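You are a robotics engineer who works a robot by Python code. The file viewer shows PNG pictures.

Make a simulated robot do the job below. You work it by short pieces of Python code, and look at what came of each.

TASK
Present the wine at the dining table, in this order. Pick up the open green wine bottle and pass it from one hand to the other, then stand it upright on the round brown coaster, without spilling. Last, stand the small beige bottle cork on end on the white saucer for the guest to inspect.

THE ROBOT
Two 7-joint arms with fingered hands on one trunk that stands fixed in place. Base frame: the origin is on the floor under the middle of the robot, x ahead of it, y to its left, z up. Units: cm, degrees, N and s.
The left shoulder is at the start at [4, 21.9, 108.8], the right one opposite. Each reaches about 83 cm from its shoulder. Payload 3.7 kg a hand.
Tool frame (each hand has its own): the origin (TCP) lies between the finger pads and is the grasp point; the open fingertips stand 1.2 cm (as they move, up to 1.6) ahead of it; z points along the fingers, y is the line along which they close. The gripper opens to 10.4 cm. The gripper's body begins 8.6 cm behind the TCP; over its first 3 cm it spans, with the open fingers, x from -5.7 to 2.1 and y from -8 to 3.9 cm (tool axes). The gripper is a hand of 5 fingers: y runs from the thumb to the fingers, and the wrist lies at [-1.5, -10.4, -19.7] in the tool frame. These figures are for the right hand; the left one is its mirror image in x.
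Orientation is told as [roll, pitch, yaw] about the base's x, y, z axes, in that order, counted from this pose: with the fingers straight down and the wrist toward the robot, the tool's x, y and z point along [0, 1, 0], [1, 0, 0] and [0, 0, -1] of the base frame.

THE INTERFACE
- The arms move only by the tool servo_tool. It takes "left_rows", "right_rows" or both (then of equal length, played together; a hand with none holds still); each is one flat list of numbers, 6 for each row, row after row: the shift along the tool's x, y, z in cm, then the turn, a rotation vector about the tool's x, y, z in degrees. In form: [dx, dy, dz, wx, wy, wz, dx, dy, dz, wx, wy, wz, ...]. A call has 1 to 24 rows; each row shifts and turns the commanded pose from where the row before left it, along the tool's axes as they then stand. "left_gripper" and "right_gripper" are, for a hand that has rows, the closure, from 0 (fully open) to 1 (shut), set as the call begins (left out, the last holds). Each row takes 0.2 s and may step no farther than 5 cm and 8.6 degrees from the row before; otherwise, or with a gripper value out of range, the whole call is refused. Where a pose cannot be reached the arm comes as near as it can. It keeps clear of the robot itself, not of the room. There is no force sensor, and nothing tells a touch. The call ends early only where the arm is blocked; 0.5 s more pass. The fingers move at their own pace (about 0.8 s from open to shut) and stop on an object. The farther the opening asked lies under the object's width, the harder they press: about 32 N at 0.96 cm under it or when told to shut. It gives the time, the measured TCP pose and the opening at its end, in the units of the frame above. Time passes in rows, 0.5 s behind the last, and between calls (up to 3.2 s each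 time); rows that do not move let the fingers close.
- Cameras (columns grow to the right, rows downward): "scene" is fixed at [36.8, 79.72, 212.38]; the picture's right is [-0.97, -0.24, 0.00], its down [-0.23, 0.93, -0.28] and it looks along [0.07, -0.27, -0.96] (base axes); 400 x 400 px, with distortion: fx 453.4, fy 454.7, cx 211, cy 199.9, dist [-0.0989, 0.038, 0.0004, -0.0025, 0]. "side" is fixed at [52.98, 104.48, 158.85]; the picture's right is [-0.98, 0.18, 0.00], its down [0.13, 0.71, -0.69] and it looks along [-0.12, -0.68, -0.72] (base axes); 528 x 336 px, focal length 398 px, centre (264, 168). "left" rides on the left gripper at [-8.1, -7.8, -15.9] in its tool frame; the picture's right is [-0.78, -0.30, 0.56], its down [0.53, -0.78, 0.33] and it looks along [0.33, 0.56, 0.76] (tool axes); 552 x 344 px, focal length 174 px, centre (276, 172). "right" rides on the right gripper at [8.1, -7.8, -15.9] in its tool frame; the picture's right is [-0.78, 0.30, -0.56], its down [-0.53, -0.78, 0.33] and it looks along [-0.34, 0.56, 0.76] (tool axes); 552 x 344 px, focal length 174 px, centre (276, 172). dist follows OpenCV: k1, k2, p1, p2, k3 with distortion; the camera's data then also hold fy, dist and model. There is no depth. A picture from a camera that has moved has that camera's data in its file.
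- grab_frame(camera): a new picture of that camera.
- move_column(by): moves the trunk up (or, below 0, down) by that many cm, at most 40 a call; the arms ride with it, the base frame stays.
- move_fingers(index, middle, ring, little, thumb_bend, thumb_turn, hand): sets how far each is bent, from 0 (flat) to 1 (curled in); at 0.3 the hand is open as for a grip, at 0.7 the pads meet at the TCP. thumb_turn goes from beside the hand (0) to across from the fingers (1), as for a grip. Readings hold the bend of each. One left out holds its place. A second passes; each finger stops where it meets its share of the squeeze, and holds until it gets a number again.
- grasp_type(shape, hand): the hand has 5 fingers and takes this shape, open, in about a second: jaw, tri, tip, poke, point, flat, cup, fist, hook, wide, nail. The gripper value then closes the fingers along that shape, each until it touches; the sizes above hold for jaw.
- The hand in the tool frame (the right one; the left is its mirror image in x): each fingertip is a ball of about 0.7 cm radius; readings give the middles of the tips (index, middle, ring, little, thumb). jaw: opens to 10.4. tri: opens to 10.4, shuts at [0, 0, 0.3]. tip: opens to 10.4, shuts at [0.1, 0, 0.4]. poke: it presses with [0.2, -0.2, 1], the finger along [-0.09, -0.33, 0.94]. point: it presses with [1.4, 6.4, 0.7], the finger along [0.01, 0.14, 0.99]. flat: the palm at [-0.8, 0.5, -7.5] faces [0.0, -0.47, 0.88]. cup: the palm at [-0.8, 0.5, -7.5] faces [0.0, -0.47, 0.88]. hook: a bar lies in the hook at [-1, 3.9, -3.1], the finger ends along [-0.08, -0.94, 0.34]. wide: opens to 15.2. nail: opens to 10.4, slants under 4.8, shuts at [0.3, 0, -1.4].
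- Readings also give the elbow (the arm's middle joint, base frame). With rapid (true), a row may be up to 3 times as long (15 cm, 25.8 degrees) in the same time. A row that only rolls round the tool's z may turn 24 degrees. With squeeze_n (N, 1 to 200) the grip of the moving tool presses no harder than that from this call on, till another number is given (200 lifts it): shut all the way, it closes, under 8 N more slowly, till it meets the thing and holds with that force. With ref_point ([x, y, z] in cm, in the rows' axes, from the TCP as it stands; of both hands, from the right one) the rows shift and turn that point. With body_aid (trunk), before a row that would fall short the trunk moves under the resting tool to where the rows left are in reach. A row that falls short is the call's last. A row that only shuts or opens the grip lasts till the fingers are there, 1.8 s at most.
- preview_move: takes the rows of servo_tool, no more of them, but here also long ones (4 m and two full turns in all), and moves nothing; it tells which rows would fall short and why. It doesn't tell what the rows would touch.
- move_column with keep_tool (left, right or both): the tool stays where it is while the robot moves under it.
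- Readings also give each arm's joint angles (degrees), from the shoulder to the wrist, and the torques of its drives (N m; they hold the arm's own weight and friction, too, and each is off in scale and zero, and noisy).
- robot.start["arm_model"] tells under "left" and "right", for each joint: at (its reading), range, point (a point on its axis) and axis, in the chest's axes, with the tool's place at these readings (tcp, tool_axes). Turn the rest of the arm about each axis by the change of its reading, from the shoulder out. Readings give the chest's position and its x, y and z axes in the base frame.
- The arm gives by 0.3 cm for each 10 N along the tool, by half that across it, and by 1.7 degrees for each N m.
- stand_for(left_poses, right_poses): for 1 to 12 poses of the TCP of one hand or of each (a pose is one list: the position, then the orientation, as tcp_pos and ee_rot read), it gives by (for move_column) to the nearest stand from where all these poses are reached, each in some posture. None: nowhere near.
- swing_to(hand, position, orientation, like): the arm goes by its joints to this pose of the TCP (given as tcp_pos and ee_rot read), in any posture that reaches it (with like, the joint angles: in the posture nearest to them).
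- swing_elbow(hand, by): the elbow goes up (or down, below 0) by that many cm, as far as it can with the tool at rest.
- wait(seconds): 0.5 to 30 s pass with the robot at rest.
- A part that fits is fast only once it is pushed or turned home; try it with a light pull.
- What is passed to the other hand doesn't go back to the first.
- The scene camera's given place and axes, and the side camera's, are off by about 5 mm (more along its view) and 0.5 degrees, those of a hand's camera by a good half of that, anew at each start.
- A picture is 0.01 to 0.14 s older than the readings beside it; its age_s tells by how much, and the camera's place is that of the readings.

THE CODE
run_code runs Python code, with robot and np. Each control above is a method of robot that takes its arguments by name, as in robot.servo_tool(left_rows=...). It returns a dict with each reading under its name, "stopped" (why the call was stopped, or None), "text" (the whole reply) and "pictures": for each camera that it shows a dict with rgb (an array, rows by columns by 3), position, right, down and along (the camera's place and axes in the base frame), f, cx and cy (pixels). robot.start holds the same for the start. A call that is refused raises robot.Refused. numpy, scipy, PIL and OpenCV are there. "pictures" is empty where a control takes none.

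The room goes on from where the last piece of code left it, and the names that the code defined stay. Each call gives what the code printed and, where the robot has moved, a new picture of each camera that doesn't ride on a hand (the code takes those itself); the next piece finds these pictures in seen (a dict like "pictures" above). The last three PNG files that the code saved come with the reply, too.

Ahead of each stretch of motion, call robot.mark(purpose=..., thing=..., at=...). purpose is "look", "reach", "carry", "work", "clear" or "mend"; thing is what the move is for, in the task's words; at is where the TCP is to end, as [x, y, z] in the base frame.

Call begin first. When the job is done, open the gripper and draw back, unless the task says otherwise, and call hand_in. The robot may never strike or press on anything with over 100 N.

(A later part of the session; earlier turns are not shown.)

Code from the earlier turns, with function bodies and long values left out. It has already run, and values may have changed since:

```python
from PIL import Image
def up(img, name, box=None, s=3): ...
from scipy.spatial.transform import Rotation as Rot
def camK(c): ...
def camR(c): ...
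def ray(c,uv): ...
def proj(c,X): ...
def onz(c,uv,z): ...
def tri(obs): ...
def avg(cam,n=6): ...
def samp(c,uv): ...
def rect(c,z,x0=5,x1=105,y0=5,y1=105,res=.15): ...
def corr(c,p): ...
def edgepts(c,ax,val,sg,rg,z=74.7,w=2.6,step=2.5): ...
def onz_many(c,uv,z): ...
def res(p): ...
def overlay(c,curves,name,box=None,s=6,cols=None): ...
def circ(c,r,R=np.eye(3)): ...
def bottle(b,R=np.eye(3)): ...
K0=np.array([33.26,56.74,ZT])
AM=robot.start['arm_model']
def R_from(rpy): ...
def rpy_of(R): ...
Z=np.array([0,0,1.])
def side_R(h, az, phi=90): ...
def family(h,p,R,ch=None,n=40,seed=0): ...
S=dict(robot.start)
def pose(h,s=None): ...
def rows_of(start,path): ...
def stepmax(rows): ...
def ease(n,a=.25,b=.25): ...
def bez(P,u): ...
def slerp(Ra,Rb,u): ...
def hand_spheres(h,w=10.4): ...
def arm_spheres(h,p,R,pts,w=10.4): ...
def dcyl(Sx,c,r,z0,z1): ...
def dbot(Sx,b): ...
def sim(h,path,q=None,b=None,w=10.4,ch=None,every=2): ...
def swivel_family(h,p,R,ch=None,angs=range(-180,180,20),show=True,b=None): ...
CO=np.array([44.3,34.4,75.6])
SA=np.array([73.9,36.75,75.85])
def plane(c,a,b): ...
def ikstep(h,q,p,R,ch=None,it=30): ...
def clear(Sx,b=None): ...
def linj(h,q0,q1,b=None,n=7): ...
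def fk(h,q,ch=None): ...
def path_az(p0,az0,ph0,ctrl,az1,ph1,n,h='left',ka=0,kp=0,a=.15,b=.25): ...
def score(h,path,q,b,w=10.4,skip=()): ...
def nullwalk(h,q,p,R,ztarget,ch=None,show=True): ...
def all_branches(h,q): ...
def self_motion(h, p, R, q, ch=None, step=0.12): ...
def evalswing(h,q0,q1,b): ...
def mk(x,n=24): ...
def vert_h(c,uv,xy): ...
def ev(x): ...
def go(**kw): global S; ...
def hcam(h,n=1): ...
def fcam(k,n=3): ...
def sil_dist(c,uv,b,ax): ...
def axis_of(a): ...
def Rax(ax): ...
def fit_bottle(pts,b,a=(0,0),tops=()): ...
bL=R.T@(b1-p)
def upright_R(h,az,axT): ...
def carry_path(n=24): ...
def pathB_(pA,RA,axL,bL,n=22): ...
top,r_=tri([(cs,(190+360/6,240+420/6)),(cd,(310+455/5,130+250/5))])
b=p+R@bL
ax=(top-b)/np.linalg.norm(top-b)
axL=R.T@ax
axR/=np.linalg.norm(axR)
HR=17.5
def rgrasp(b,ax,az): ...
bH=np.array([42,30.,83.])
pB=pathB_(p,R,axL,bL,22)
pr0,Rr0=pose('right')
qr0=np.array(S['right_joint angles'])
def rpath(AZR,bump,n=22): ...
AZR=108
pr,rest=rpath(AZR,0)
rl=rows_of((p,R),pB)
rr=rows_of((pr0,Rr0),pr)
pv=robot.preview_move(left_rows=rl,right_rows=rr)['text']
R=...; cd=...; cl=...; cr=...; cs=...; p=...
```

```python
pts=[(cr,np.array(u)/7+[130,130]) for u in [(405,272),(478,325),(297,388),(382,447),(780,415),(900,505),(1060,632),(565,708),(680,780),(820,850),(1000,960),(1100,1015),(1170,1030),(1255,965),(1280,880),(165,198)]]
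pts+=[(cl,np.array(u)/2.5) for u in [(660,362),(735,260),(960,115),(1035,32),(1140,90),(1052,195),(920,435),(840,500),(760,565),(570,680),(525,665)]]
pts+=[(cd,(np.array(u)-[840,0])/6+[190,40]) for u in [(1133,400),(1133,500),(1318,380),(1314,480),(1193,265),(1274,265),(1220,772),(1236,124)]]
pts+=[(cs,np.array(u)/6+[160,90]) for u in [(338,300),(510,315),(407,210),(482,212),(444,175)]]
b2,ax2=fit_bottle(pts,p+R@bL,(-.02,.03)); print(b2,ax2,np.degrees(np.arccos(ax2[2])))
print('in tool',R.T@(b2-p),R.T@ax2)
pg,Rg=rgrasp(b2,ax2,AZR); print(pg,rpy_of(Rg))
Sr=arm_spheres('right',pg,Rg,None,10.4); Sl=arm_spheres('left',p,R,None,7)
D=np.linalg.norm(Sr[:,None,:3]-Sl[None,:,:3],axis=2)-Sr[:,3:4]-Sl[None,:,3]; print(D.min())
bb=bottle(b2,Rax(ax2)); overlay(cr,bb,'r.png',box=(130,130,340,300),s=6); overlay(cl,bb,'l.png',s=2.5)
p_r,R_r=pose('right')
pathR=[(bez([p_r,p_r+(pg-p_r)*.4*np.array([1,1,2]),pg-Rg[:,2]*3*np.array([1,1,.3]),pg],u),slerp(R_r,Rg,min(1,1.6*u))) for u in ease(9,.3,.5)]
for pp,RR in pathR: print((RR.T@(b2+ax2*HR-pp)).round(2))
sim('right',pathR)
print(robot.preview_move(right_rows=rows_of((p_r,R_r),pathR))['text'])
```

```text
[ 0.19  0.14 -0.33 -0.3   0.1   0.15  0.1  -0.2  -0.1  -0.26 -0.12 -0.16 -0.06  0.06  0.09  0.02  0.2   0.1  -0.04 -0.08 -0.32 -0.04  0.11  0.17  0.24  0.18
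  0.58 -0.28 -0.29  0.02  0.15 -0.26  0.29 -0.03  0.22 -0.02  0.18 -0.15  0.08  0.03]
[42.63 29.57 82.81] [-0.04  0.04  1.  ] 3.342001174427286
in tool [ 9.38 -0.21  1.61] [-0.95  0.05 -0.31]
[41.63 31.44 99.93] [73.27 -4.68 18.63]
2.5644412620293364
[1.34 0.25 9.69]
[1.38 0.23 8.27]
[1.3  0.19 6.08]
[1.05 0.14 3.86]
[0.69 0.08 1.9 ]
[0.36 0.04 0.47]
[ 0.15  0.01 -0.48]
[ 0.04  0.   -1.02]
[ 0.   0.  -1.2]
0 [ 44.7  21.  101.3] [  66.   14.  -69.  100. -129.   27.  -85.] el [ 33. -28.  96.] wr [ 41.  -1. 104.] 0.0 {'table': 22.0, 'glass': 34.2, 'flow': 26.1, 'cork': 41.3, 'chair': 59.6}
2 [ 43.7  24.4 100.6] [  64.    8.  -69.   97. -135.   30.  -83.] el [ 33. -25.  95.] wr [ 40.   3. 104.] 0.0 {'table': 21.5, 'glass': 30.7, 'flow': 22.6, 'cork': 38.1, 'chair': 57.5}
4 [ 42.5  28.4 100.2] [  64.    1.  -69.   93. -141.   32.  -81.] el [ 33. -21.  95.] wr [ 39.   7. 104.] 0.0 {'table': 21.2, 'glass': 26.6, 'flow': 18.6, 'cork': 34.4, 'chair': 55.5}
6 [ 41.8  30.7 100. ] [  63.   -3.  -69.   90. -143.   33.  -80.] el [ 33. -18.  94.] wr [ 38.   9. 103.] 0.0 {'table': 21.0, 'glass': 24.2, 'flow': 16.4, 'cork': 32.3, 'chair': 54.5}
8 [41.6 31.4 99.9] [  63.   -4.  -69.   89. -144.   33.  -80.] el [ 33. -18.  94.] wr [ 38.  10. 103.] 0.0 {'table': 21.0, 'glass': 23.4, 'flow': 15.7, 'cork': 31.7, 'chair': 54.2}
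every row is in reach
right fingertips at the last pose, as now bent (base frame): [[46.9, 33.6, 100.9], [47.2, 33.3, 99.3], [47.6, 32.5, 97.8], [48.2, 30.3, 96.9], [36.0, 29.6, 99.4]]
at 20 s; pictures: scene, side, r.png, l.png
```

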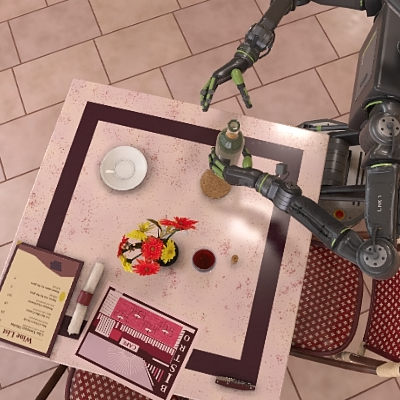

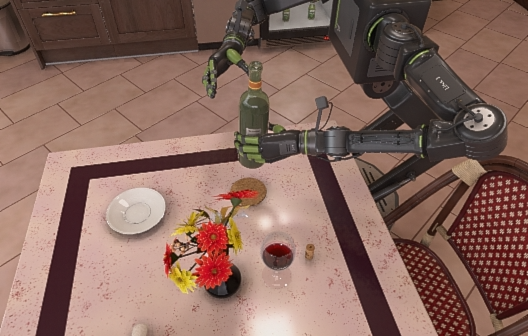

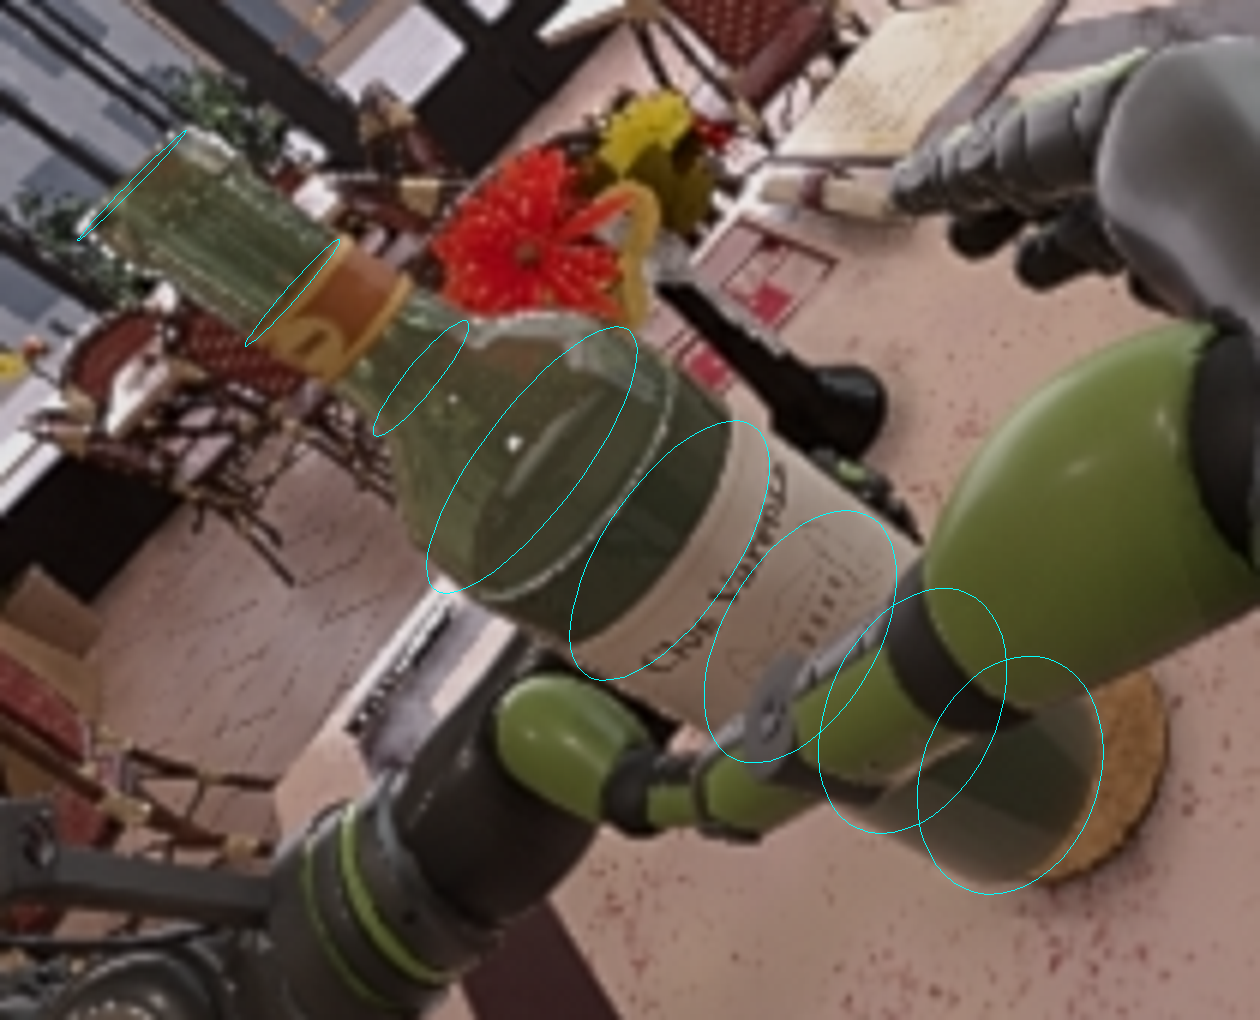

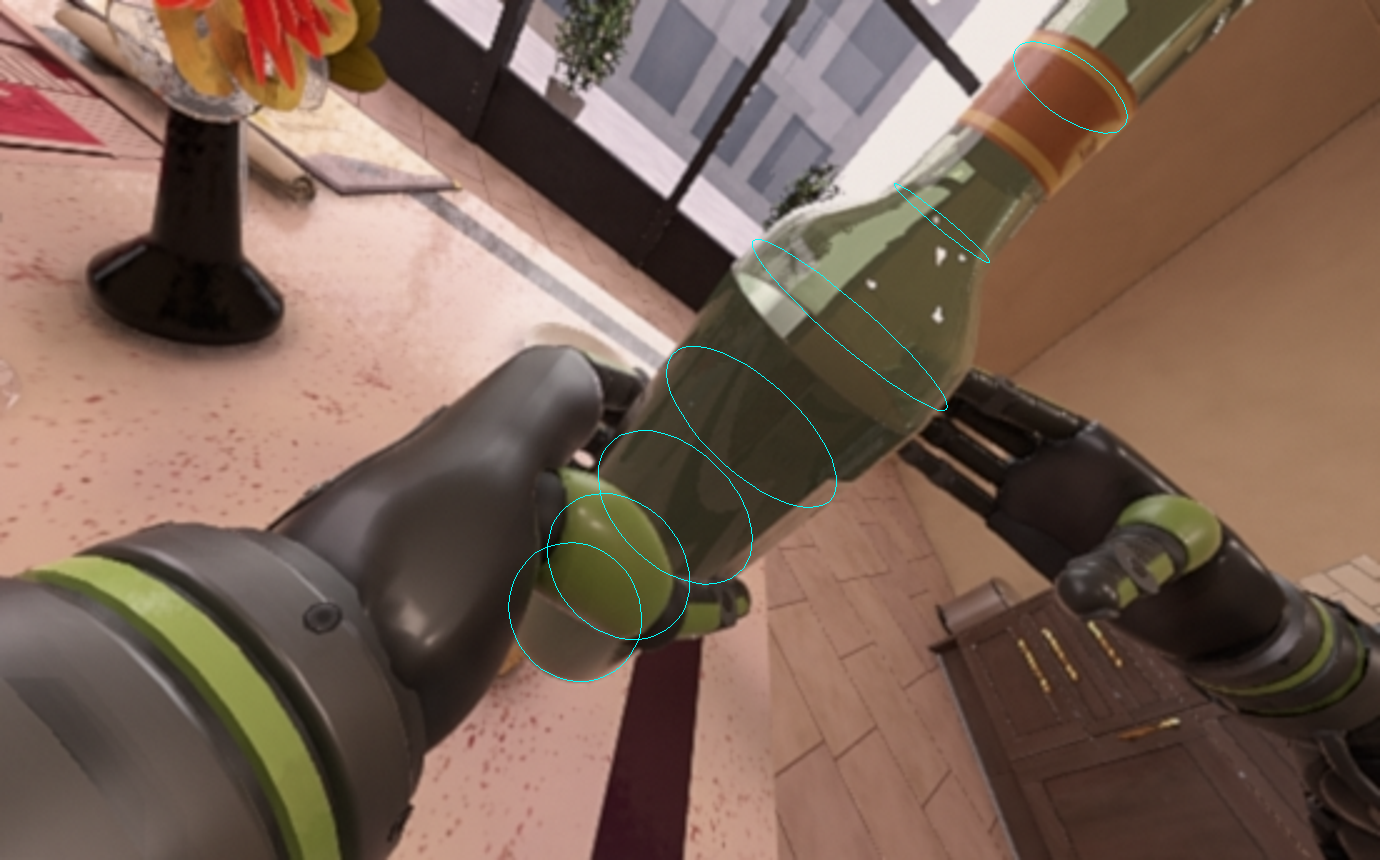

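```python
pg=pg+Rg@np.array([0,.1,-.1])
pathR=[(bez([p_r,p_r+(pg-p_r)*.4*np.array([1,1,2]),pg-Rg[:,2]*3*np.array([1,1,.3]),pg],u),slerp(R_r,Rg,min(1,1.6*u))) for u in ease(9,.3,.5)]
robot.mark(purpose='reach',thing='open green wine bottle',at=[float(v) for v in pg])
go(right_rows=rows_of((p_r,R_r),pathR),right_gripper=0)
if S['stopped'] is None and np.linalg.norm(pose('right')[0]-pg)<.6:
    go(right_rows=[0]*12,right_gripper=1)
def views(bb,box1=(160,90,300,230),box2=(190,40,330,180)):
    global cl,cr,cs,cd
    cl=hcam('left',2); overlay(cl,bb,'l.png',s=2.5)
    cr=hcam('right',2); overlay(cr,bb,'r.png',s=2.5)
    cs=fcam('scene'); cd=fcam('side')
    i1=overlay(cs,bb[4:5]+bb[-1:],None,box=box1,s=6); i2=overlay(cd,bb,None,box=box2,s=6)
    Image.fromarray(np.hstack([np.array(i1),np.array(i2)])).save('both.png')
views(bb)
```

```text
t: 22.7
left_tcp_pos: [42.76, 28.69, 92.27]
left_ee_rot: [-75.2, -3.5, 31.9]
left_width: 5.29
left_shape: jaw
left_bend: [0.47, 0.47, 0.46, 0.48, 0.55, 1.0]
left_fingertips: [[-0.62, 3.77, 0.46], [1.15, 3.8, 0.36], [2.82, 3.92, 0.03], [4.28, 3.83, -1.24], [-0.03, -3.82, 0.33]]
left_joint angles: [89.6, 99.6, -119.6, 131.0, 122.2, 19.7, 29.5]
left_joint torques: [12.07, -0.14, 11.97, 4.64, -0.58, 2.69, 0.27]
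left_elbow: [0.32, 53.41, 107.41]
right_tcp_pos: [41.61, 31.34, 100.0]
right_ee_rot: [73.0, -4.7, 18.9]
right_width: 10.37
right_shape: jaw
right_bend: [0.3, 0.3, 0.3, 0.3, 0.3, 0.97]
right_fingertips: [[0.63, 5.79, 0.29], [-1.12, 5.91, 0.42], [-2.77, 5.85, 0.03], [-4.31, 5.72, -1.97], [-0.01, -5.91, 0.18]]
right_joint angles: [66.4, -2.2, -72.9, 89.9, -144.9, 30.6, -74.8]
right_joint torques: [13.5, -2.78, 7.12, 3.3, -0.53, -1.03, -0.15]
right_elbow: [33.29, -19.02, 95.75]
right joints allow a turn about the tool's z of: [110.0, -100.0]
trunk travel left (down, up): [-31.9, 15.3]
chest position: [0.18, 0.4, 108.06]
chest axes: [[1.0, 0.0, -0.0018], [0.0, 1.0, -0.0032], [0.0018, 0.0032, 1.0]]
t: 24.8
left_tcp_pos: [42.76, 28.69, 92.26]
left_ee_rot: [-75.1, -3.4, 31.7]
left_width: 5.27
left_shape: jaw
left_bend: [0.48, 0.47, 0.46, 0.49, 0.55, 1.0]
left_fingertips: [[-0.66, 3.62, 0.46], [1.08, 3.63, 0.41], [2.82, 3.92, 0.03], [4.36, 3.7, -1.2], [-0.03, -3.82, 0.33]]
left_joint angles: [89.6, 99.7, -119.4, 131.0, 122.5, 19.4, 29.3]
left_joint torques: [11.16, 0.73, 12.0, 4.22, -0.49, 2.69, 0.18]
left_elbow: [0.32, 53.41, 107.41]
right_tcp_pos: [41.57, 31.33, 100.02]
right_ee_rot: [73.0, -4.8, 19.0]
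right_width: 6.08
right_shape: jaw
right_bend: [0.47, 0.46, 0.47, 0.5, 0.47, 0.99]
right_fingertips: [[0.57, 3.67, 0.39], [-1.09, 3.75, 0.42], [-2.84, 3.69, -0.03], [-4.27, 3.66, -1.19], [0.1, -4.05, 0.28]]
right_joint angles: [66.5, -2.1, -72.9, 90.0, -144.9, 30.6, -74.9]
right_joint torques: [14.52, -1.96, 6.69, 3.52, -0.28, -1.22, -0.03]
right_elbow: [33.09, -18.69, 95.98]
right joints allow a turn about the tool's z of: [110.0, -100.0]
trunk travel left (down, up): [-31.9, 15.3]
chest position: [0.18, 0.4, 108.06]
chest axes: [[1.0, 0.0, -0.0018], [0.0, 1.0, -0.0033], [0.0018, 0.0033, 1.0]]
at 25 s; pictures: scene, side, l.png, r.png, both.png
```

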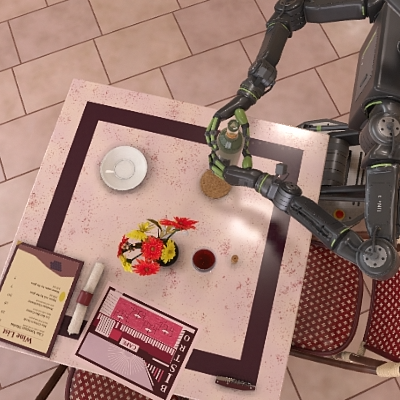

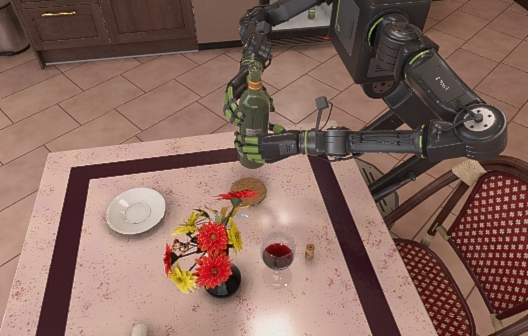

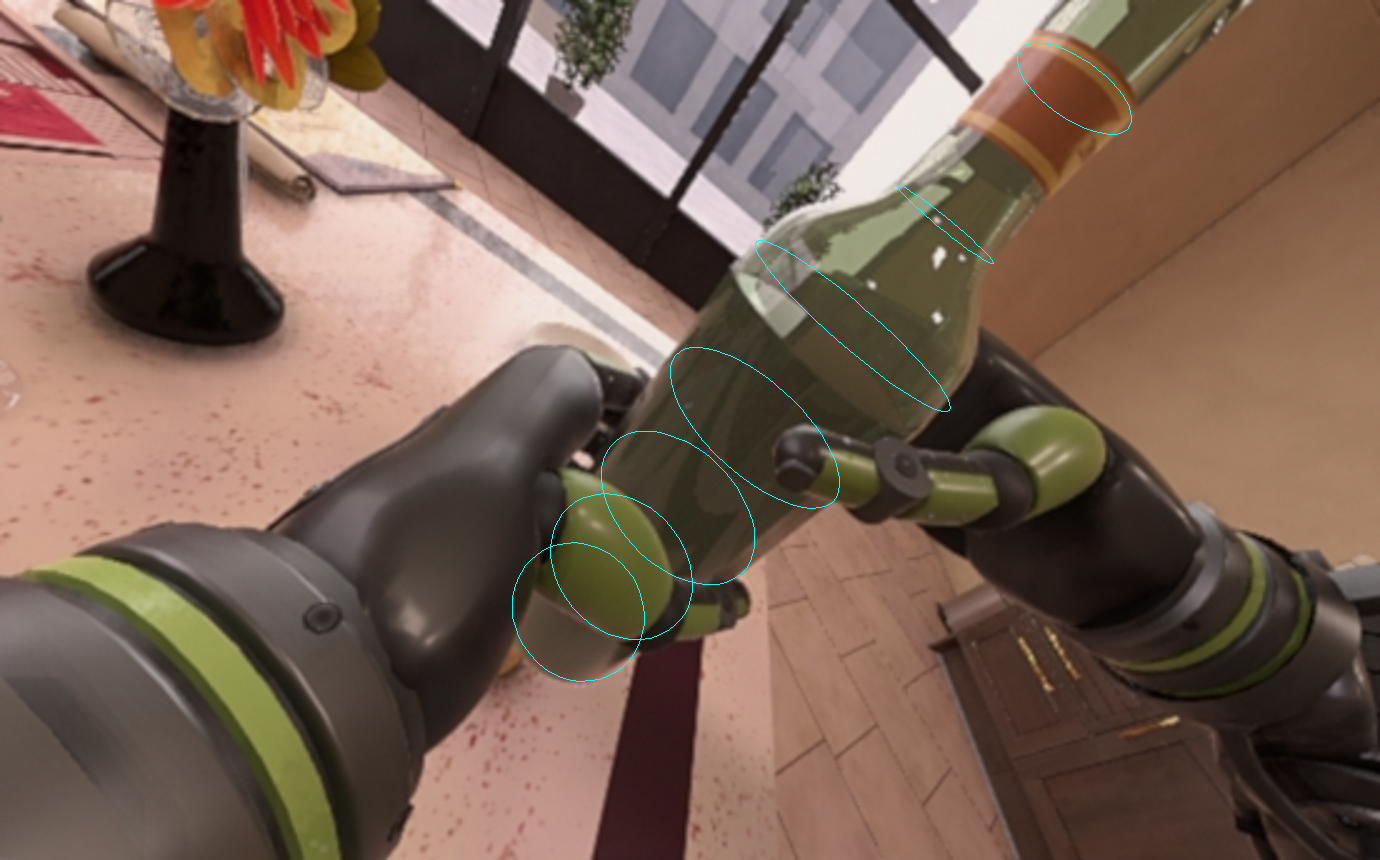

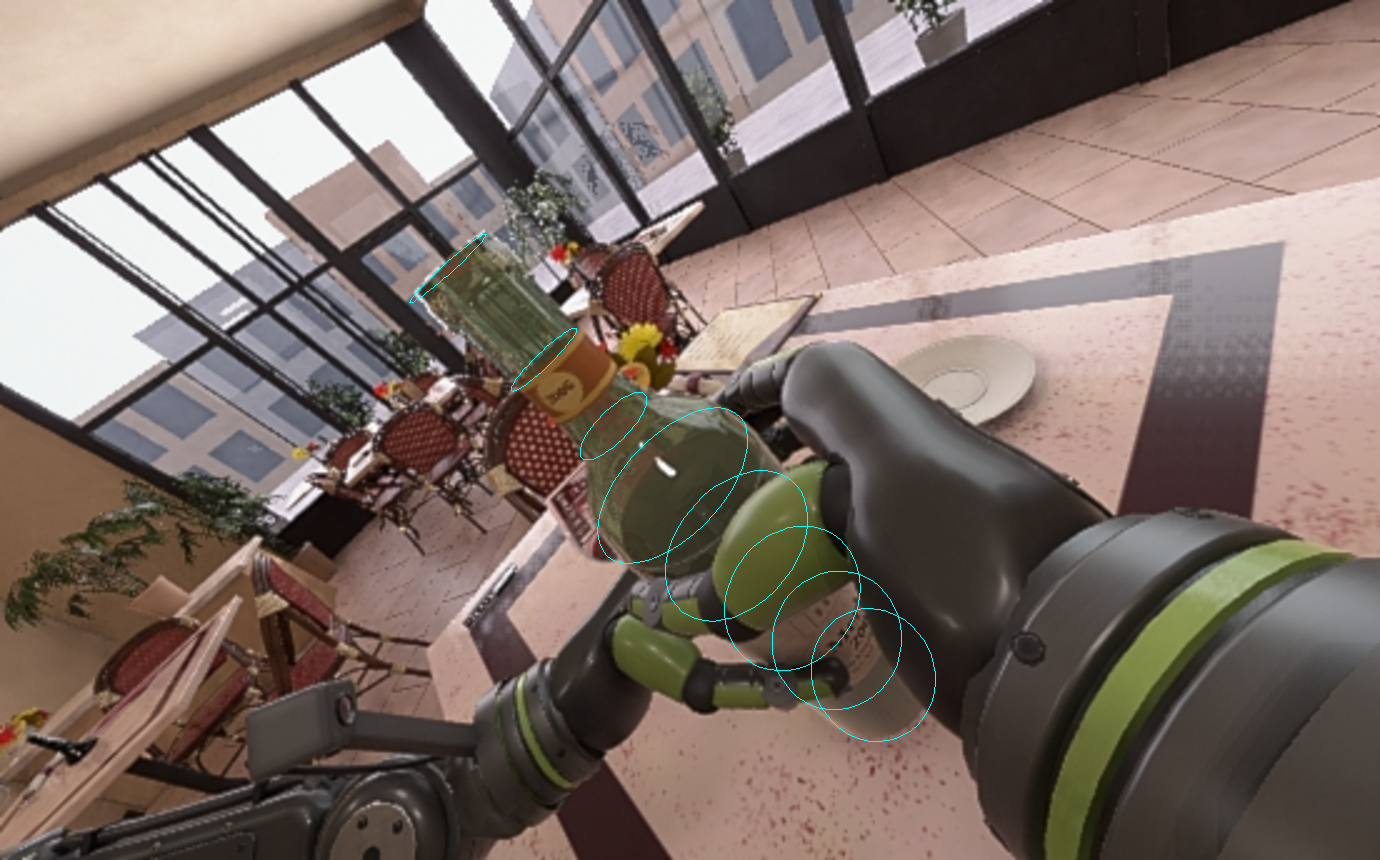

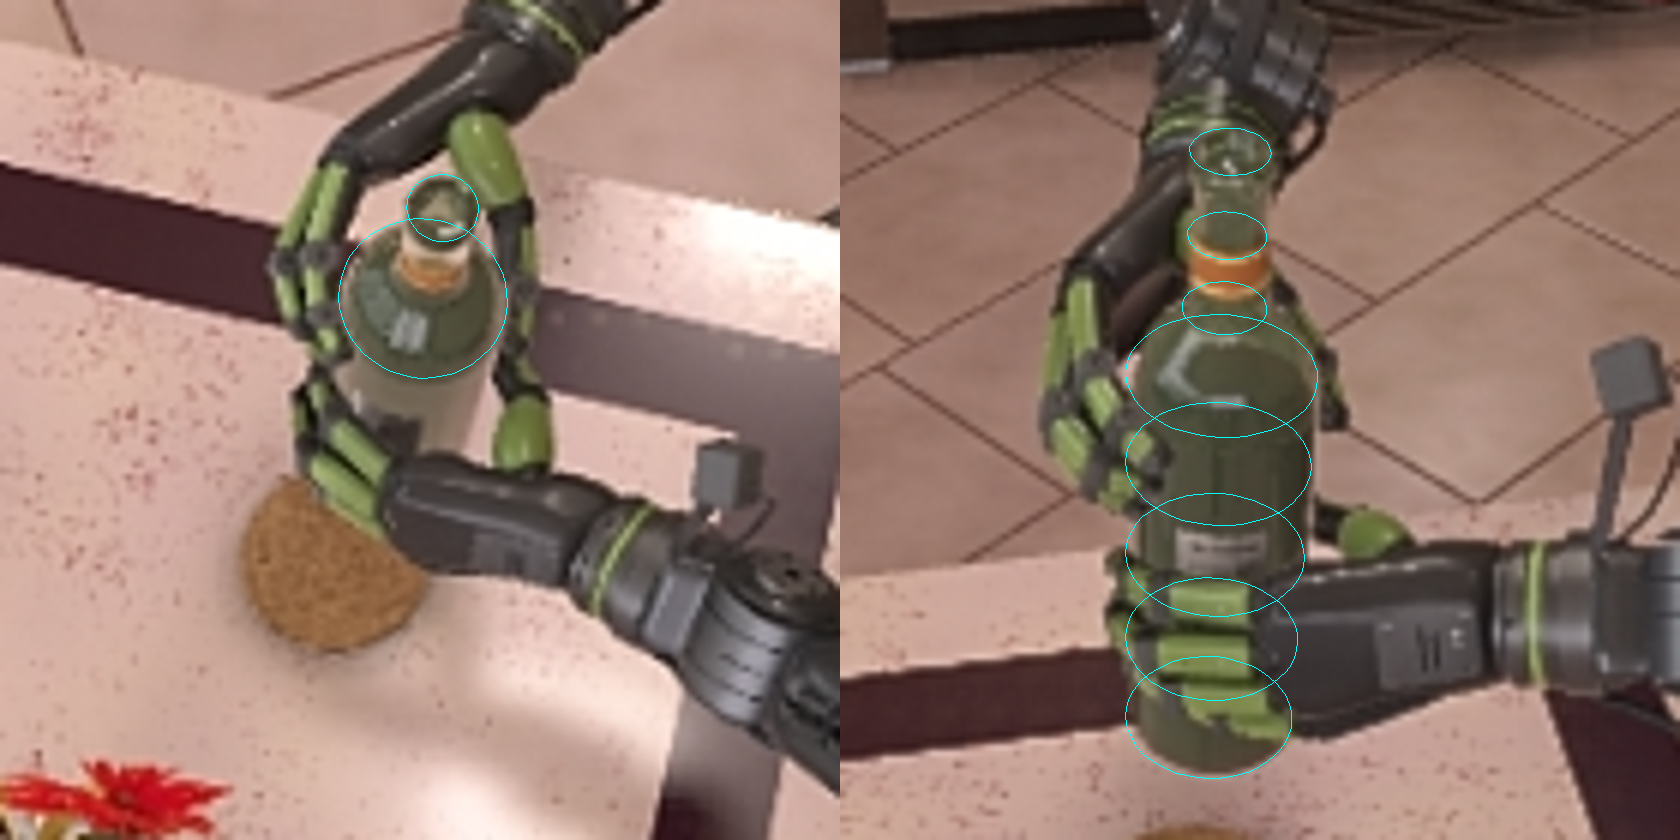

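```python
p,R=pose('left'); aL=R[:,2]*[1,1,0]; aL/=np.linalg.norm(aL)
robot.mark(purpose='clear',thing='open green wine bottle',at=[float(v) for v in p-aL*8])
go(left_rows=[0]*18,left_gripper=0)
views(bb)
```

```text
t: 26.4
left_tcp_pos: [42.79, 28.87, 92.25]
left_ee_rot: [-75.3, -3.8, 31.7]
left_width: 10.2
left_shape: jaw
left_bend: [0.3, 0.3, 0.3, 0.33, 0.32, 0.97]
left_fingertips: [[-0.52, 5.83, 0.33], [1.12, 5.89, 0.41], [2.58, 6.01, 0.09], [4.21, 5.49, -1.81], [-0.01, -6.09, 0.2]]
left_joint angles: [89.9, 99.6, -120.0, 130.8, 120.7, 19.7, 30.7]
left_joint torques: [5.8, -0.3, 6.38, 2.72, -0.35, 0.84, -0.07]
left_elbow: [0.32, 53.41, 107.41]
right_tcp_pos: [41.74, 31.28, 99.85]
right_ee_rot: [73.2, -4.6, 18.6]
right_width: 5.66
right_shape: jaw
right_bend: [0.48, 0.47, 0.47, 0.51, 0.49, 1.0]
right_fingertips: [[0.47, 3.6, 0.42], [-1.22, 3.79, 0.35], [-2.84, 3.69, -0.03], [-4.26, 3.54, -1.21], [-0.11, -4.14, 0.28]]
right_joint angles: [66.1, -2.2, -72.9, 89.9, -145.2, 30.5, -74.7]
right_joint torques: [18.57, -5.37, 12.23, 6.42, -0.74, -3.27, 0.19]
right_elbow: [33.12, -18.92, 95.67]
left joints allow a turn about the tool's z of: [350.0, 0.0]
trunk travel left (down, up): [-31.9, 15.3]
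chest position: [0.18, 0.4, 108.06]
chest axes: [[1.0, 0.0, -0.0018], [0.0, 1.0, -0.0033], [0.0018, 0.0033, 1.0]]
at 26 s; pictures: scene, side, l.png, r.png, both.png
```

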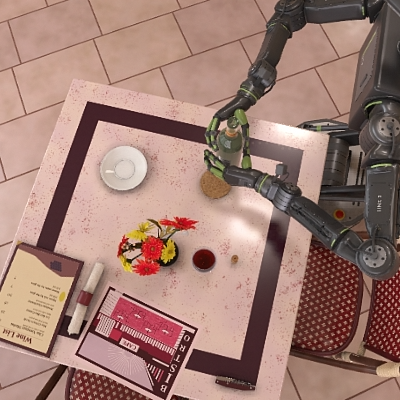

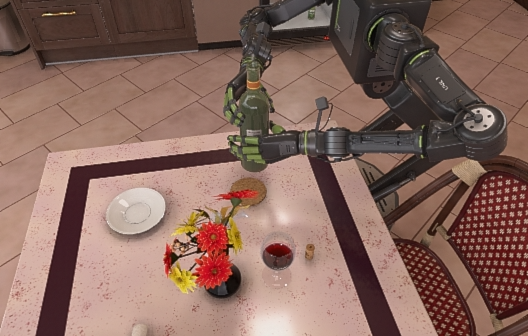

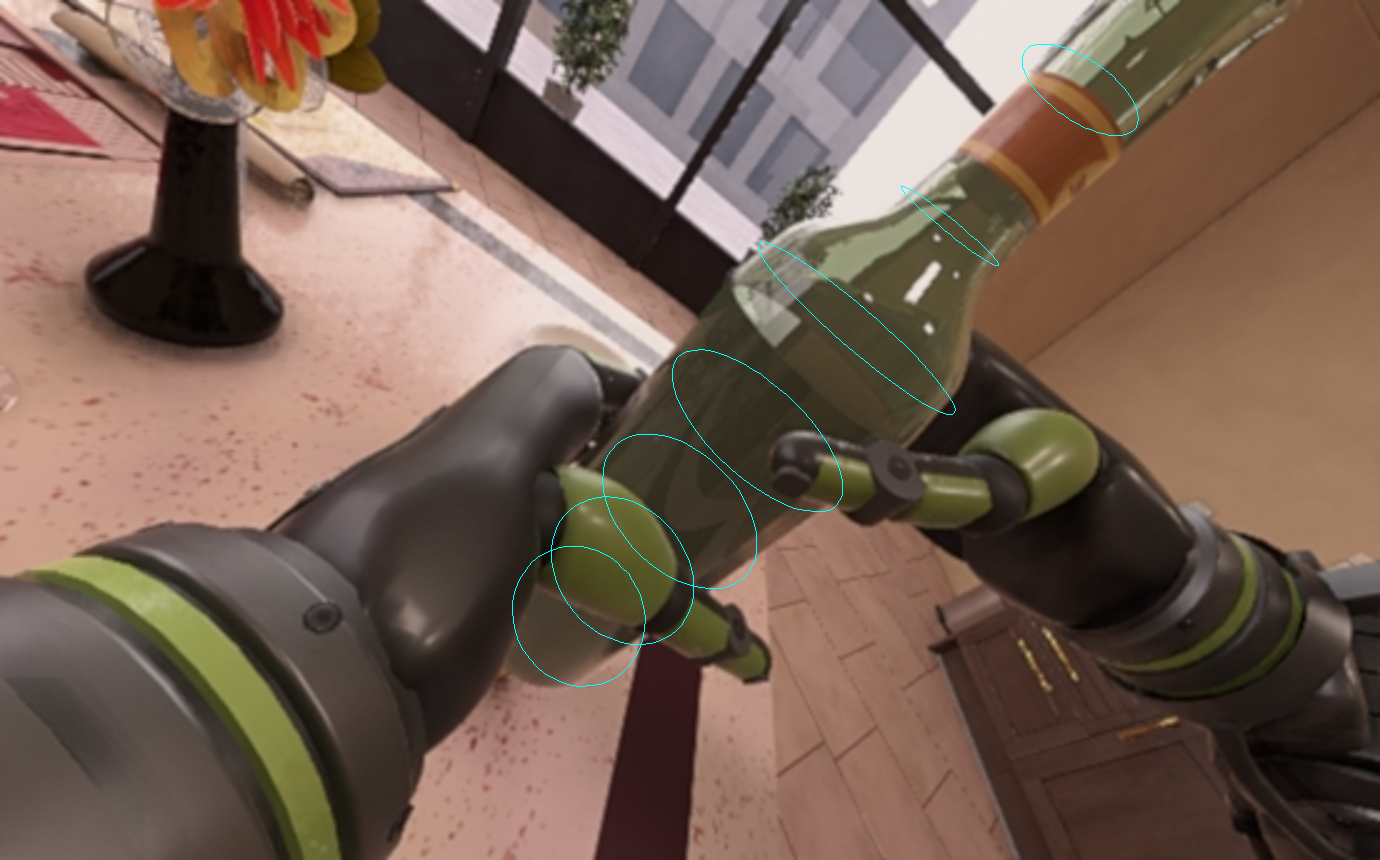

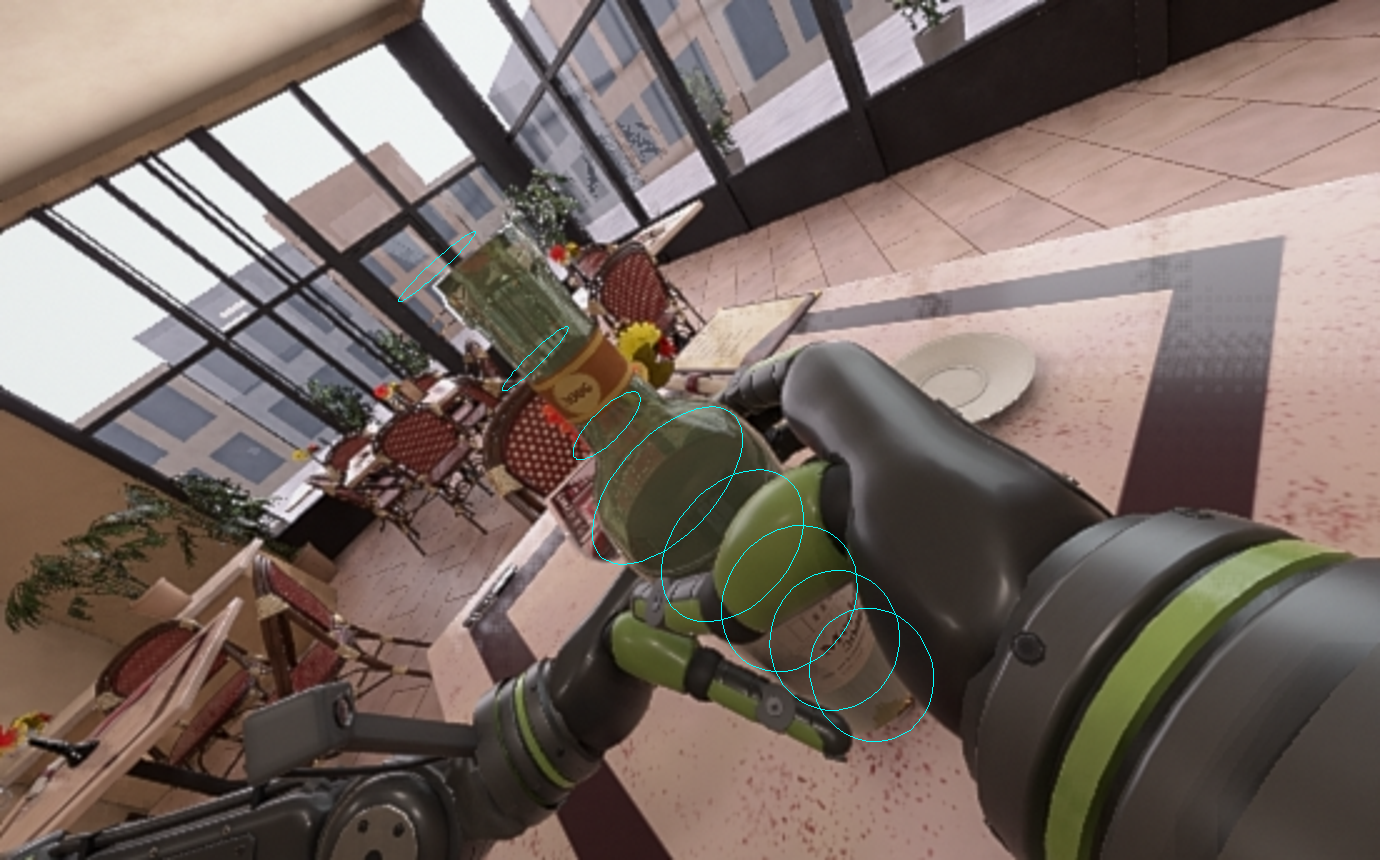

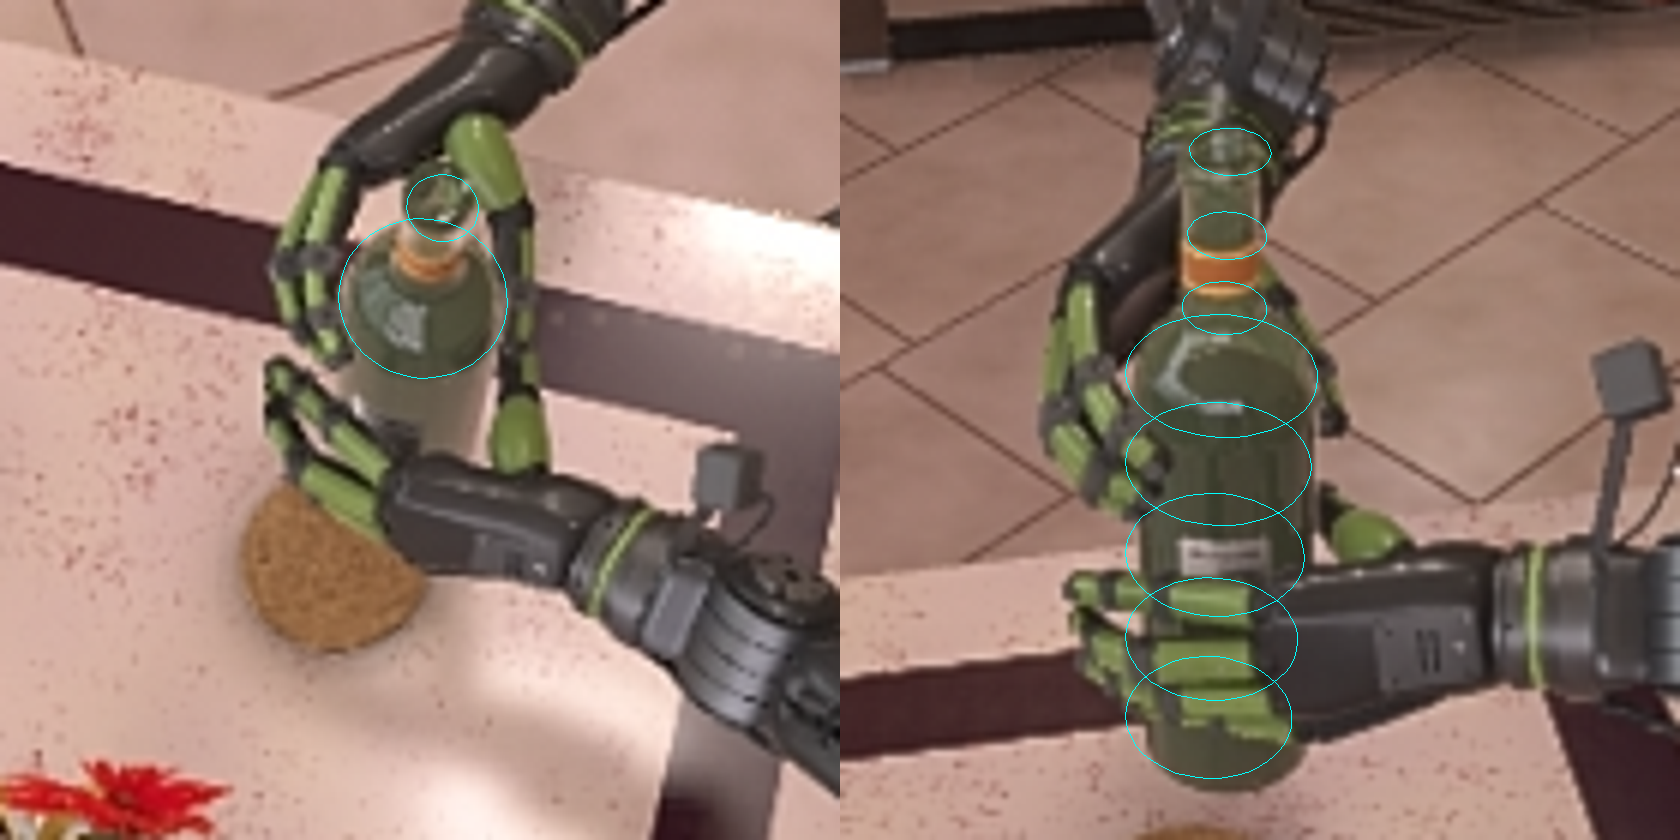

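```python
CHn=np.array(S['chest position']); lim=np.array(AM['left']['range'])
rows_=[]
for ph in (35,45,55):
  for dz in (0,-6,-12):
    for az in (0,10,20,30):
        ch=CHn+[0,0,dz]; pT=SA+[0,0,3.2]; RT=side_R('left',az,ph); wr=pT+RT@[1.5,-10.4,-19.7]; L=np.linalg.norm(wr-(ch+[3.96,21.7,0]))
        if L>60.6: continue
        q1,ep,er=ikstep('left',[70,10,-60,40,160,60,-30],pT,RT,ch,it=80)
        out={}
        for q in self_motion('left',pT,RT,q1,ch,step=.2):
            mj=min((q-lim[:,0]).min(),(lim[:,1]-q).min())
            if mj<5: continue
            pts=fk('left',q,ch)[2]; key=int(round(q[2]/45)*45)
            d=dbot(arm_spheres('left',pT,RT,pts,3),CO)
            if abs(q[2]-key)<12: out[key]=(round(d,1),int(q[4]),int(q[5]))
        print(ph,dz,az,round(L,1),dict(sorted(out.items())))
```

```text
35 0 0 59.0 {-135: (np.float64(-1.5), 61, -57), -90: (np.float64(-3.6), 28, -67), -45: (np.float64(-2.5), -4, -69), 0: (np.float64(1.1), -43, -63), 45: (np.float64(4.1), -86, -48), 90: (np.float64(4.9), -133, -34), 135: (np.float64(4.6), -6, 30)}
35 -6 0 57.9 {-135: (np.float64(-1.6), 74, -57), -90: (np.float64(-4.5), 42, -70), -45: (np.float64(-4.4), 10, -77), 0: (np.float64(-0.4), -27, -74), 45: (np.float64(3.9), -68, -59), 90: (np.float64(5.5), -104, -44), 135: (np.float64(5.2), 18, 31)}
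35 -6 10 59.8 {-135: (np.float64(0.2), 78, -65), -90: (np.float64(-2.2), 42, -74), -45: (np.float64(-1.4), 6, -79), 0: (np.float64(1.4), -33, -76), 45: (np.float64(4.6), -78, -65), 90: (np.float64(5.9), -117, -54), 135: (np.float64(5.5), 5, 46)}
35 -12 0 57.4 {-135: (np.float64(-3.2), 74, -62), -90: (np.float64(-5.6), 49, -73), -45: (np.float64(-4.6), 11, -83), 0: (np.float64(-1.0), -22, -81), 45: (np.float64(4.0), -64, -67), 135: (np.float64(5.1), 17, 34)}
35 -12 10 59.3 {-135: (np.float64(-0.6), 85, -67), -90: (np.float64(-2.9), 49, -78), -45: (np.float64(-1.9), 6, -85), 0: (np.float64(1.7), -36, -81), 45: (np.float64(4.8), -74, -71), 90: (np.float64(6.5), -119, -56), 135: (np.float64(5.8), 11, 48)}
45 0 0 57.3 {-135: (np.float64(-1.8), -121, 50), -90: (np.float64(-4.7), 29, -62), -45: (np.float64(-4.3), 1, -67), 0: (np.float64(-0.4), -33, -61), 45: (np.float64(3.1), -64, -47), 135: (np.float64(4.8), 6, 16)}
45 0 10 59.1 {-135: (np.float64(0.3), 65, -58), -90: (np.float64(-2.4), 31, -68), -45: (np.float64(-0.4), -18, -70), 0: (np.float64(1.6), -39, -66), 45: (np.float64(5.0), -82, -52), 90: (np.float64(6.4), -129, -38), 135: (np.float64(6.1), 0, 33)}
45 -6 0 55.9 {-135: (np.float64(-2.7), 61, -53), -90: (np.float64(-6.0), 34, -67), -45: (np.float64(-5.3), 7, -74), 0: (np.float64(-0.7), -29, -69), 45: (np.float64(4.0), -65, -51), 135: (np.float64(5.1), 8, 16)}
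45 -6 10 57.7 {-135: (np.float64(-1.8), 60, -65), -90: (np.float64(-3.7), 21, -77), -45: (np.float64(-1.7), -11, -79), 0: (np.float64(2.9), -50, -69), 45: (np.float64(6.5), -92, -50), 135: (np.float64(6.2), -18, 32)}
45 -6 20 60.1 {-135: (np.float64(0.8), 65, -71), -90: (np.float64(0.0), 20, -79), -45: (np.float64(1.0), -8, -80), 0: (np.float64(4.5), -61, -72), 45: (np.float64(6.5), -100, -62), 90: (np.float64(7.3), -148, -52), 135: (np.float64(6.2), -18, 51)}
45 -12 0 55.1 {-135: (np.float64(-4.2), 62, -58), -90: (np.float64(-6.6), 35, -72), -45: (np.float64(-5.5), 8, -79), 0: (np.float64(-1.3), -25, -76), 45: (np.float64(4.0), -61, -59), 135: (np.float64(5.0), 7, 18)}
45 -12 10 57.0 {-135: (np.float64(-2.3), 67, -66), -90: (np.float64(-4.5), 36, -79), -45: (np.float64(-3.3), 4, -85), 0: (np.float64(1.7), -38, -78), 45: (np.float64(5.7), -73, -63), 135: (np.float64(6.9), -1, 33)}
45 -12 20 59.4 {-135: (np.float64(0.6), 79, -71), -90: (np.float64(-1.2), 42, -82), -45: (np.float64(-0.2), -1, -87), 0: (np.float64(3.2), -43, -81), 45: (np.float64(6.8), -88, -68), 90: (np.float64(8.1), -126, -56), 135: (np.float64(7.4), -3, 50)}
55 0 0 56.2 {-135: (np.float64(-3.5), -140, 54), -90: (np.float64(-5.6), 14, -62), -45: (np.float64(-3.2), -18, -61), 0: (np.float64(-1.0), -34, -56), 45: (np.float64(3.0), -67, -37), 135: (np.float64(4.4), -48, 10)}
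55 0 10 58.0 {-135: (np.float64(-0.7), -127, 59), -90: (np.float64(-3.1), -158, 68), -45: (np.float64(-0.8), -22, -68), 0: (np.float64(2.0), -48, -60), 45: (np.float64(5.1), -82, -45), 135: (np.float64(6.4), -27, 25)}
55 0 20 60.4 {-135: (np.float64(1.9), -124, 65), -90: (np.float64(1.3), 11, -71), -45: (np.float64(1.8), -11, -71), 0: (np.float64(4.7), -68, -62), 45: (np.float64(6.5), -116, -52), 90: (np.float64(7.0), 14, 45), 135: (np.float64(6.4), -28, 46)}
55 -6 0 54.5 {-135: (np.float64(-3.8), -133, 54), -90: (np.float64(-6.5), 23, -66), -45: (np.float64(-5.3), 0, -70), 0: (np.float64(-1.0), -31, -62), 45: (np.float64(3.5), -62, -42), 135: (np.float64(4.5), -59, 9)}
55 -6 10 56.4 {-135: (np.float64(-1.9), -124, 62), -90: (np.float64(-4.4), 25, -73), -45: (np.float64(-1.4), -20, -75), 0: (np.float64(1.1), -39, -69), 45: (np.float64(5.7), -78, -49), 135: (np.float64(6.7), -35, 24)}
55 -6 20 58.8 {-135: (np.float64(0.3), -119, 69), -90: (np.float64(-1.3), -154, 79), -45: (np.float64(0.6), -18, -80), 0: (np.float64(3.3), -47, -73), 45: (np.float64(7.1), -91, -58), 135: (np.float64(8.2), -16, 41)}
55 -12 0 53.4 {-135: (np.float64(-5.7), -133, 59), -90: (np.float64(-6.9), 28, -69), -45: (np.float64(-5.5), 0, -75), 0: (np.float64(-1.1), -29, -69), 45: (np.float64(3.8), -60, -48), 135: (np.float64(4.4), -52, 9)}
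55 -12 10 55.3 {-135: (np.float64(-3.4), -125, 66), -90: (np.float64(-5.1), 25, -79), -45: (np.float64(-3.6), -3, -82), 0: (np.float64(1.2), -39, -74), 45: (np.float64(6.3), -76, -53)}
55 -12 20 57.8 {-135: (np.float64(-1.3), -125, 76), -90: (np.float64(-2.4), 20, -85), -45: (np.float64(-0.5), -13, -86), 0: (np.float64(5.6), -65, -71), 45: (np.float64(8.1), -94, -58), 135: (np.float64(8.3), 153, -41)}
at 26 s; pictures: none, as the robot has not moved
```

```python
p,R=pose('left'); p_r,R_r=pose('right')
top,r_=tri([(cs,(160+438/6,90+195/6)),(cd,(190+(1218-840)/6,40+142/6)),(cr,(474/2.5,253/2.5))]); print(top,r_)
pts=[(cl,np.array(u)/2.5) for u in [(650,375),(730,275),(960,150),(1030,75),(1125,145),(1043,222),(905,445),(810,520),(740,572),(550,686),(510,670)]]
pts+=[(cd,(np.array(u)-[840,0])/6+[190,40]) for u in [(1131,400),(1136,520),(1314,400),(1314,480),(1181,265),(1260,265),(1230,793),(1304,750)]]
pts+=[(cr,np.array(u)/2.5) for u in [(598,332),(633,368),(533,388),(568,425),(900,738),(474,253)]]
b3,ax3=fit_bottle(pts,b2,(0,0),tops=[(cs,(160+438/6,90+195/6),29.6)]); print(b3,ax3)
bR=R_r.T@(b3-p_r); axR=R_r.T@ax3; print(bR,axR)
AZK=-15; PHK=45; RK=side_R('left',AZK,PHK); pK=K0+[0,0,3.2]; pKh=pK-RK[:,2]*6+Z*2.5
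n=24; U=ease(n,.15,.25); pl=[]; prr=[]
Rc=upright_R('right',AZR,axR); pc=CO+[0,0,3]-Rc@bR
V=np.r_[np.zeros(11),ease(13,.4,.4)]
for u,v in zip(U,V):
    w=np.clip((u-.22)/.78,0,1); w=w*w*(3-2*w)*.5+w*.5
    pl.append((bez([p,p-aL*15,p-aL*17+[-2,0,1],pKh+[0,-4,4],pKh],u),slerp(R,RK,w)))
    prr.append((p_r+(pc-p_r)*v,slerp(R_r,Rc,v)))
sim('left',pl); sim('right',prr[-1:])
for (a,Ra),(b,Rb) in list(zip(pl,prr))[::2]:
    bb_=b+Rb@bR; print((Ra.T@(bb_+Z*9.5-a)).round(1),round(dbot(arm_spheres('left',a,Ra,None),bb_),1))
rl=rows_of((p,R),pl); rr=rows_of((p_r,R_r),prr); print(stepmax(rl),stepmax(rr))
print(robot.preview_move(left_rows=rl,right_rows=rr)['text'])
```

```text
[ 41.97  30.03 112.08] [array([-0.4, -0.8]), array([-0.7,  0.8]), array([-4. ,  2.1])]
[ 0.19  0.16 -0.18 -0.13 -0.11 -0.08 -0.1  -0.02 -0.03 -0.15  0.07 -0.27 -0.2  -0.02  0.02 -0.18  0.15  0.03 -0.08  0.11  0.21 -0.27 -0.25  0.64  0.03  0.19
  0.05 -0.02]
[41.96 30.63 82.37] [ 0.   -0.01  1.  ]
[-16.87  -1.4    4.38] [ 0.95  0.08 -0.3 ]
0 [42.5 29.3 92.3] [  91.  101. -121.  130.  117.   19.   34.] el [  0.  54. 107.] wr [23. 40. 95.] 0.0 {'table': 13.1, 'glass': 16.0, 'flow': 12.5, 'cork': 18.5, 'chair': 23.3}
2 [40.8 32.  92.3] [  96.  108. -124.  129.   95.   13.   54.] el [ -4.  53. 106.] wr [21. 43. 95.] 0.0 {'table': 13.1, 'glass': 14.0, 'flow': 10.7, 'cork': 16.5, 'chair': 20.1}
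4 [38.1 35.8 92.3] [  80.  113. -112.  126.   62.   19.   88.] el [ -6.  52. 109.] wr [19. 47. 95.] 0.0 {'table': 13.2, 'glass': 11.2, 'flow': 8.5, 'cork': 13.7, 'chair': 20.5}
6 [35.9 39.2 92.3] [  71.  117. -107.  123.   54.   24.   98.] el [ -8.  51. 112.] wr [16. 49. 96.] 0.0 {'table': 13.1, 'glass': 8.8, 'flow': 7.8, 'cork': 11.7, 'chair': 21.3}
8 [34.1 42.1 92. ] [  69.  122. -105.  124.   53.   22.  100.] el [-10.  50. 113.] wr [14. 51. 97.] 0.0 {'table': 12.9, 'glass': 7.0, 'flow': 8.1, 'cork': 10.5, 'chair': 21.4}
10 [32.6 44.9 91.5] [  69.  127. -105.  125.   55.   16.   99.] el [-12.  49. 114.] wr [12. 51. 98.] 0.0 {'table': 12.4, 'glass': 6.1, 'flow': 8.2, 'cork': 8.9, 'chair': 21.1}
12 [31.4 47.7 90.7] [  75.  131. -106.  127.   58.    6.   95.] el [-15.  47. 113.] wr [11. 51. 99.] 0.0 {'table': 11.8, 'glass': 5.4, 'flow': 8.7, 'cork': 7.5, 'chair': 19.4}
14 [30.4 50.5 89.6] [  86.  135. -108.  127.   56.   -9.   94.] el [-17.  46. 109.] wr [10. 51. 99.] 0.0 {'table': 11.0, 'glass': 4.5, 'flow': 9.9, 'cork': 6.8, 'chair': 15.8}
16 [29.8 53.3 88.2] [  94.  137. -110.  127.   50.  -21.   97.] el [-18.  45. 106.] wr [11. 51. 99.] 0.0 {'table': 10.0, 'glass': 4.4, 'flow': 11.7, 'cork': 6.0, 'chair': 12.7}
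18 [29.3 55.7 86.7] [ 100.  137. -112.  126.   43.  -30.  100.] el [-17.  45. 104.] wr [11. 51. 99.] 0.0 {'table': 8.7, 'glass': 5.1, 'flow': 12.8, 'cork': 6.4, 'chair': 10.8}
20 [29.2 57.1 85.6] [ 102.  136. -114.  125.   39.  -33.  102.] el [-17.  45. 103.] wr [12. 51. 98.] 0.0 {'table': 7.7, 'glass': 5.8, 'flow': 13.2, 'cork': 6.8, 'chair': 10.0}
22 [29.2 57.8 85.1] [ 104.  136. -115.  124.   38.  -35.  103.] el [-16.  46. 102.] wr [12. 52. 98.] 0.0 {'table': 7.2, 'glass': 6.1, 'flow': 13.4, 'cork': 6.9, 'chair': 9.7}
23 [29.2 57.8 85. ] [ 104.  136. -116.  124.   37.  -35.  103.] el [-16.  46. 102.] wr [12. 52. 98.] 0.0 {'table': 7.1, 'glass': 6.1, 'flow': 13.4, 'cork': 7.0, 'chair': 9.6}
0 [44.  35.3 96.1] [  67.   -9.  -77.   74. -143.   22.  -78.] el [ 33. -15.  96.] wr [ 40.  14. 100.] 0.0 {'table': 17.1, 'glass': 19.5, 'flow': 11.7, 'cork': 26.8, 'chair': 53.7}
[ 0.8  0.2 -1.3] 1.2
[-0.   0.3  1.8] 1.2
[-1.2  0.5  6.4] 3.5
[-2.5  0.3 10.2] 6.8
[-4.4 -0.9 13.2] 10.0
[-7.  -3.2 15.3] 12.2
[-9.7 -6.5 16.2] 14.1
[-12.2 -10.1  16.2] 15.9
[-14.2 -13.6  15.3] 17.4
[-15.7 -16.6  13.9] 18.7
[-16.5 -18.1  12.9] 19.4
[-16.8 -18.7  12.5] 19.6
(np.float64(2.42), np.float64(4.44)) (np.float64(0.76), np.float64(0.1))
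every row is in reach
left fingertips at the last pose, as now bent (base frame): [[31.3, 63.3, 85.3], [30.2, 63.6, 84.1], [28.9, 64.0, 83.1], [26.5, 64.2, 83.4], [27.7, 51.9, 85.0]]
right fingertips at the last pose, as now bent (base frame): [[47.2, 36.9, 96.9], [47.7, 36.5, 95.3], [48.1, 35.8, 93.9], [48.4, 34.2, 92.8], [40.1, 34.2, 95.7]]
at 26 s; pictures: scene, side
```

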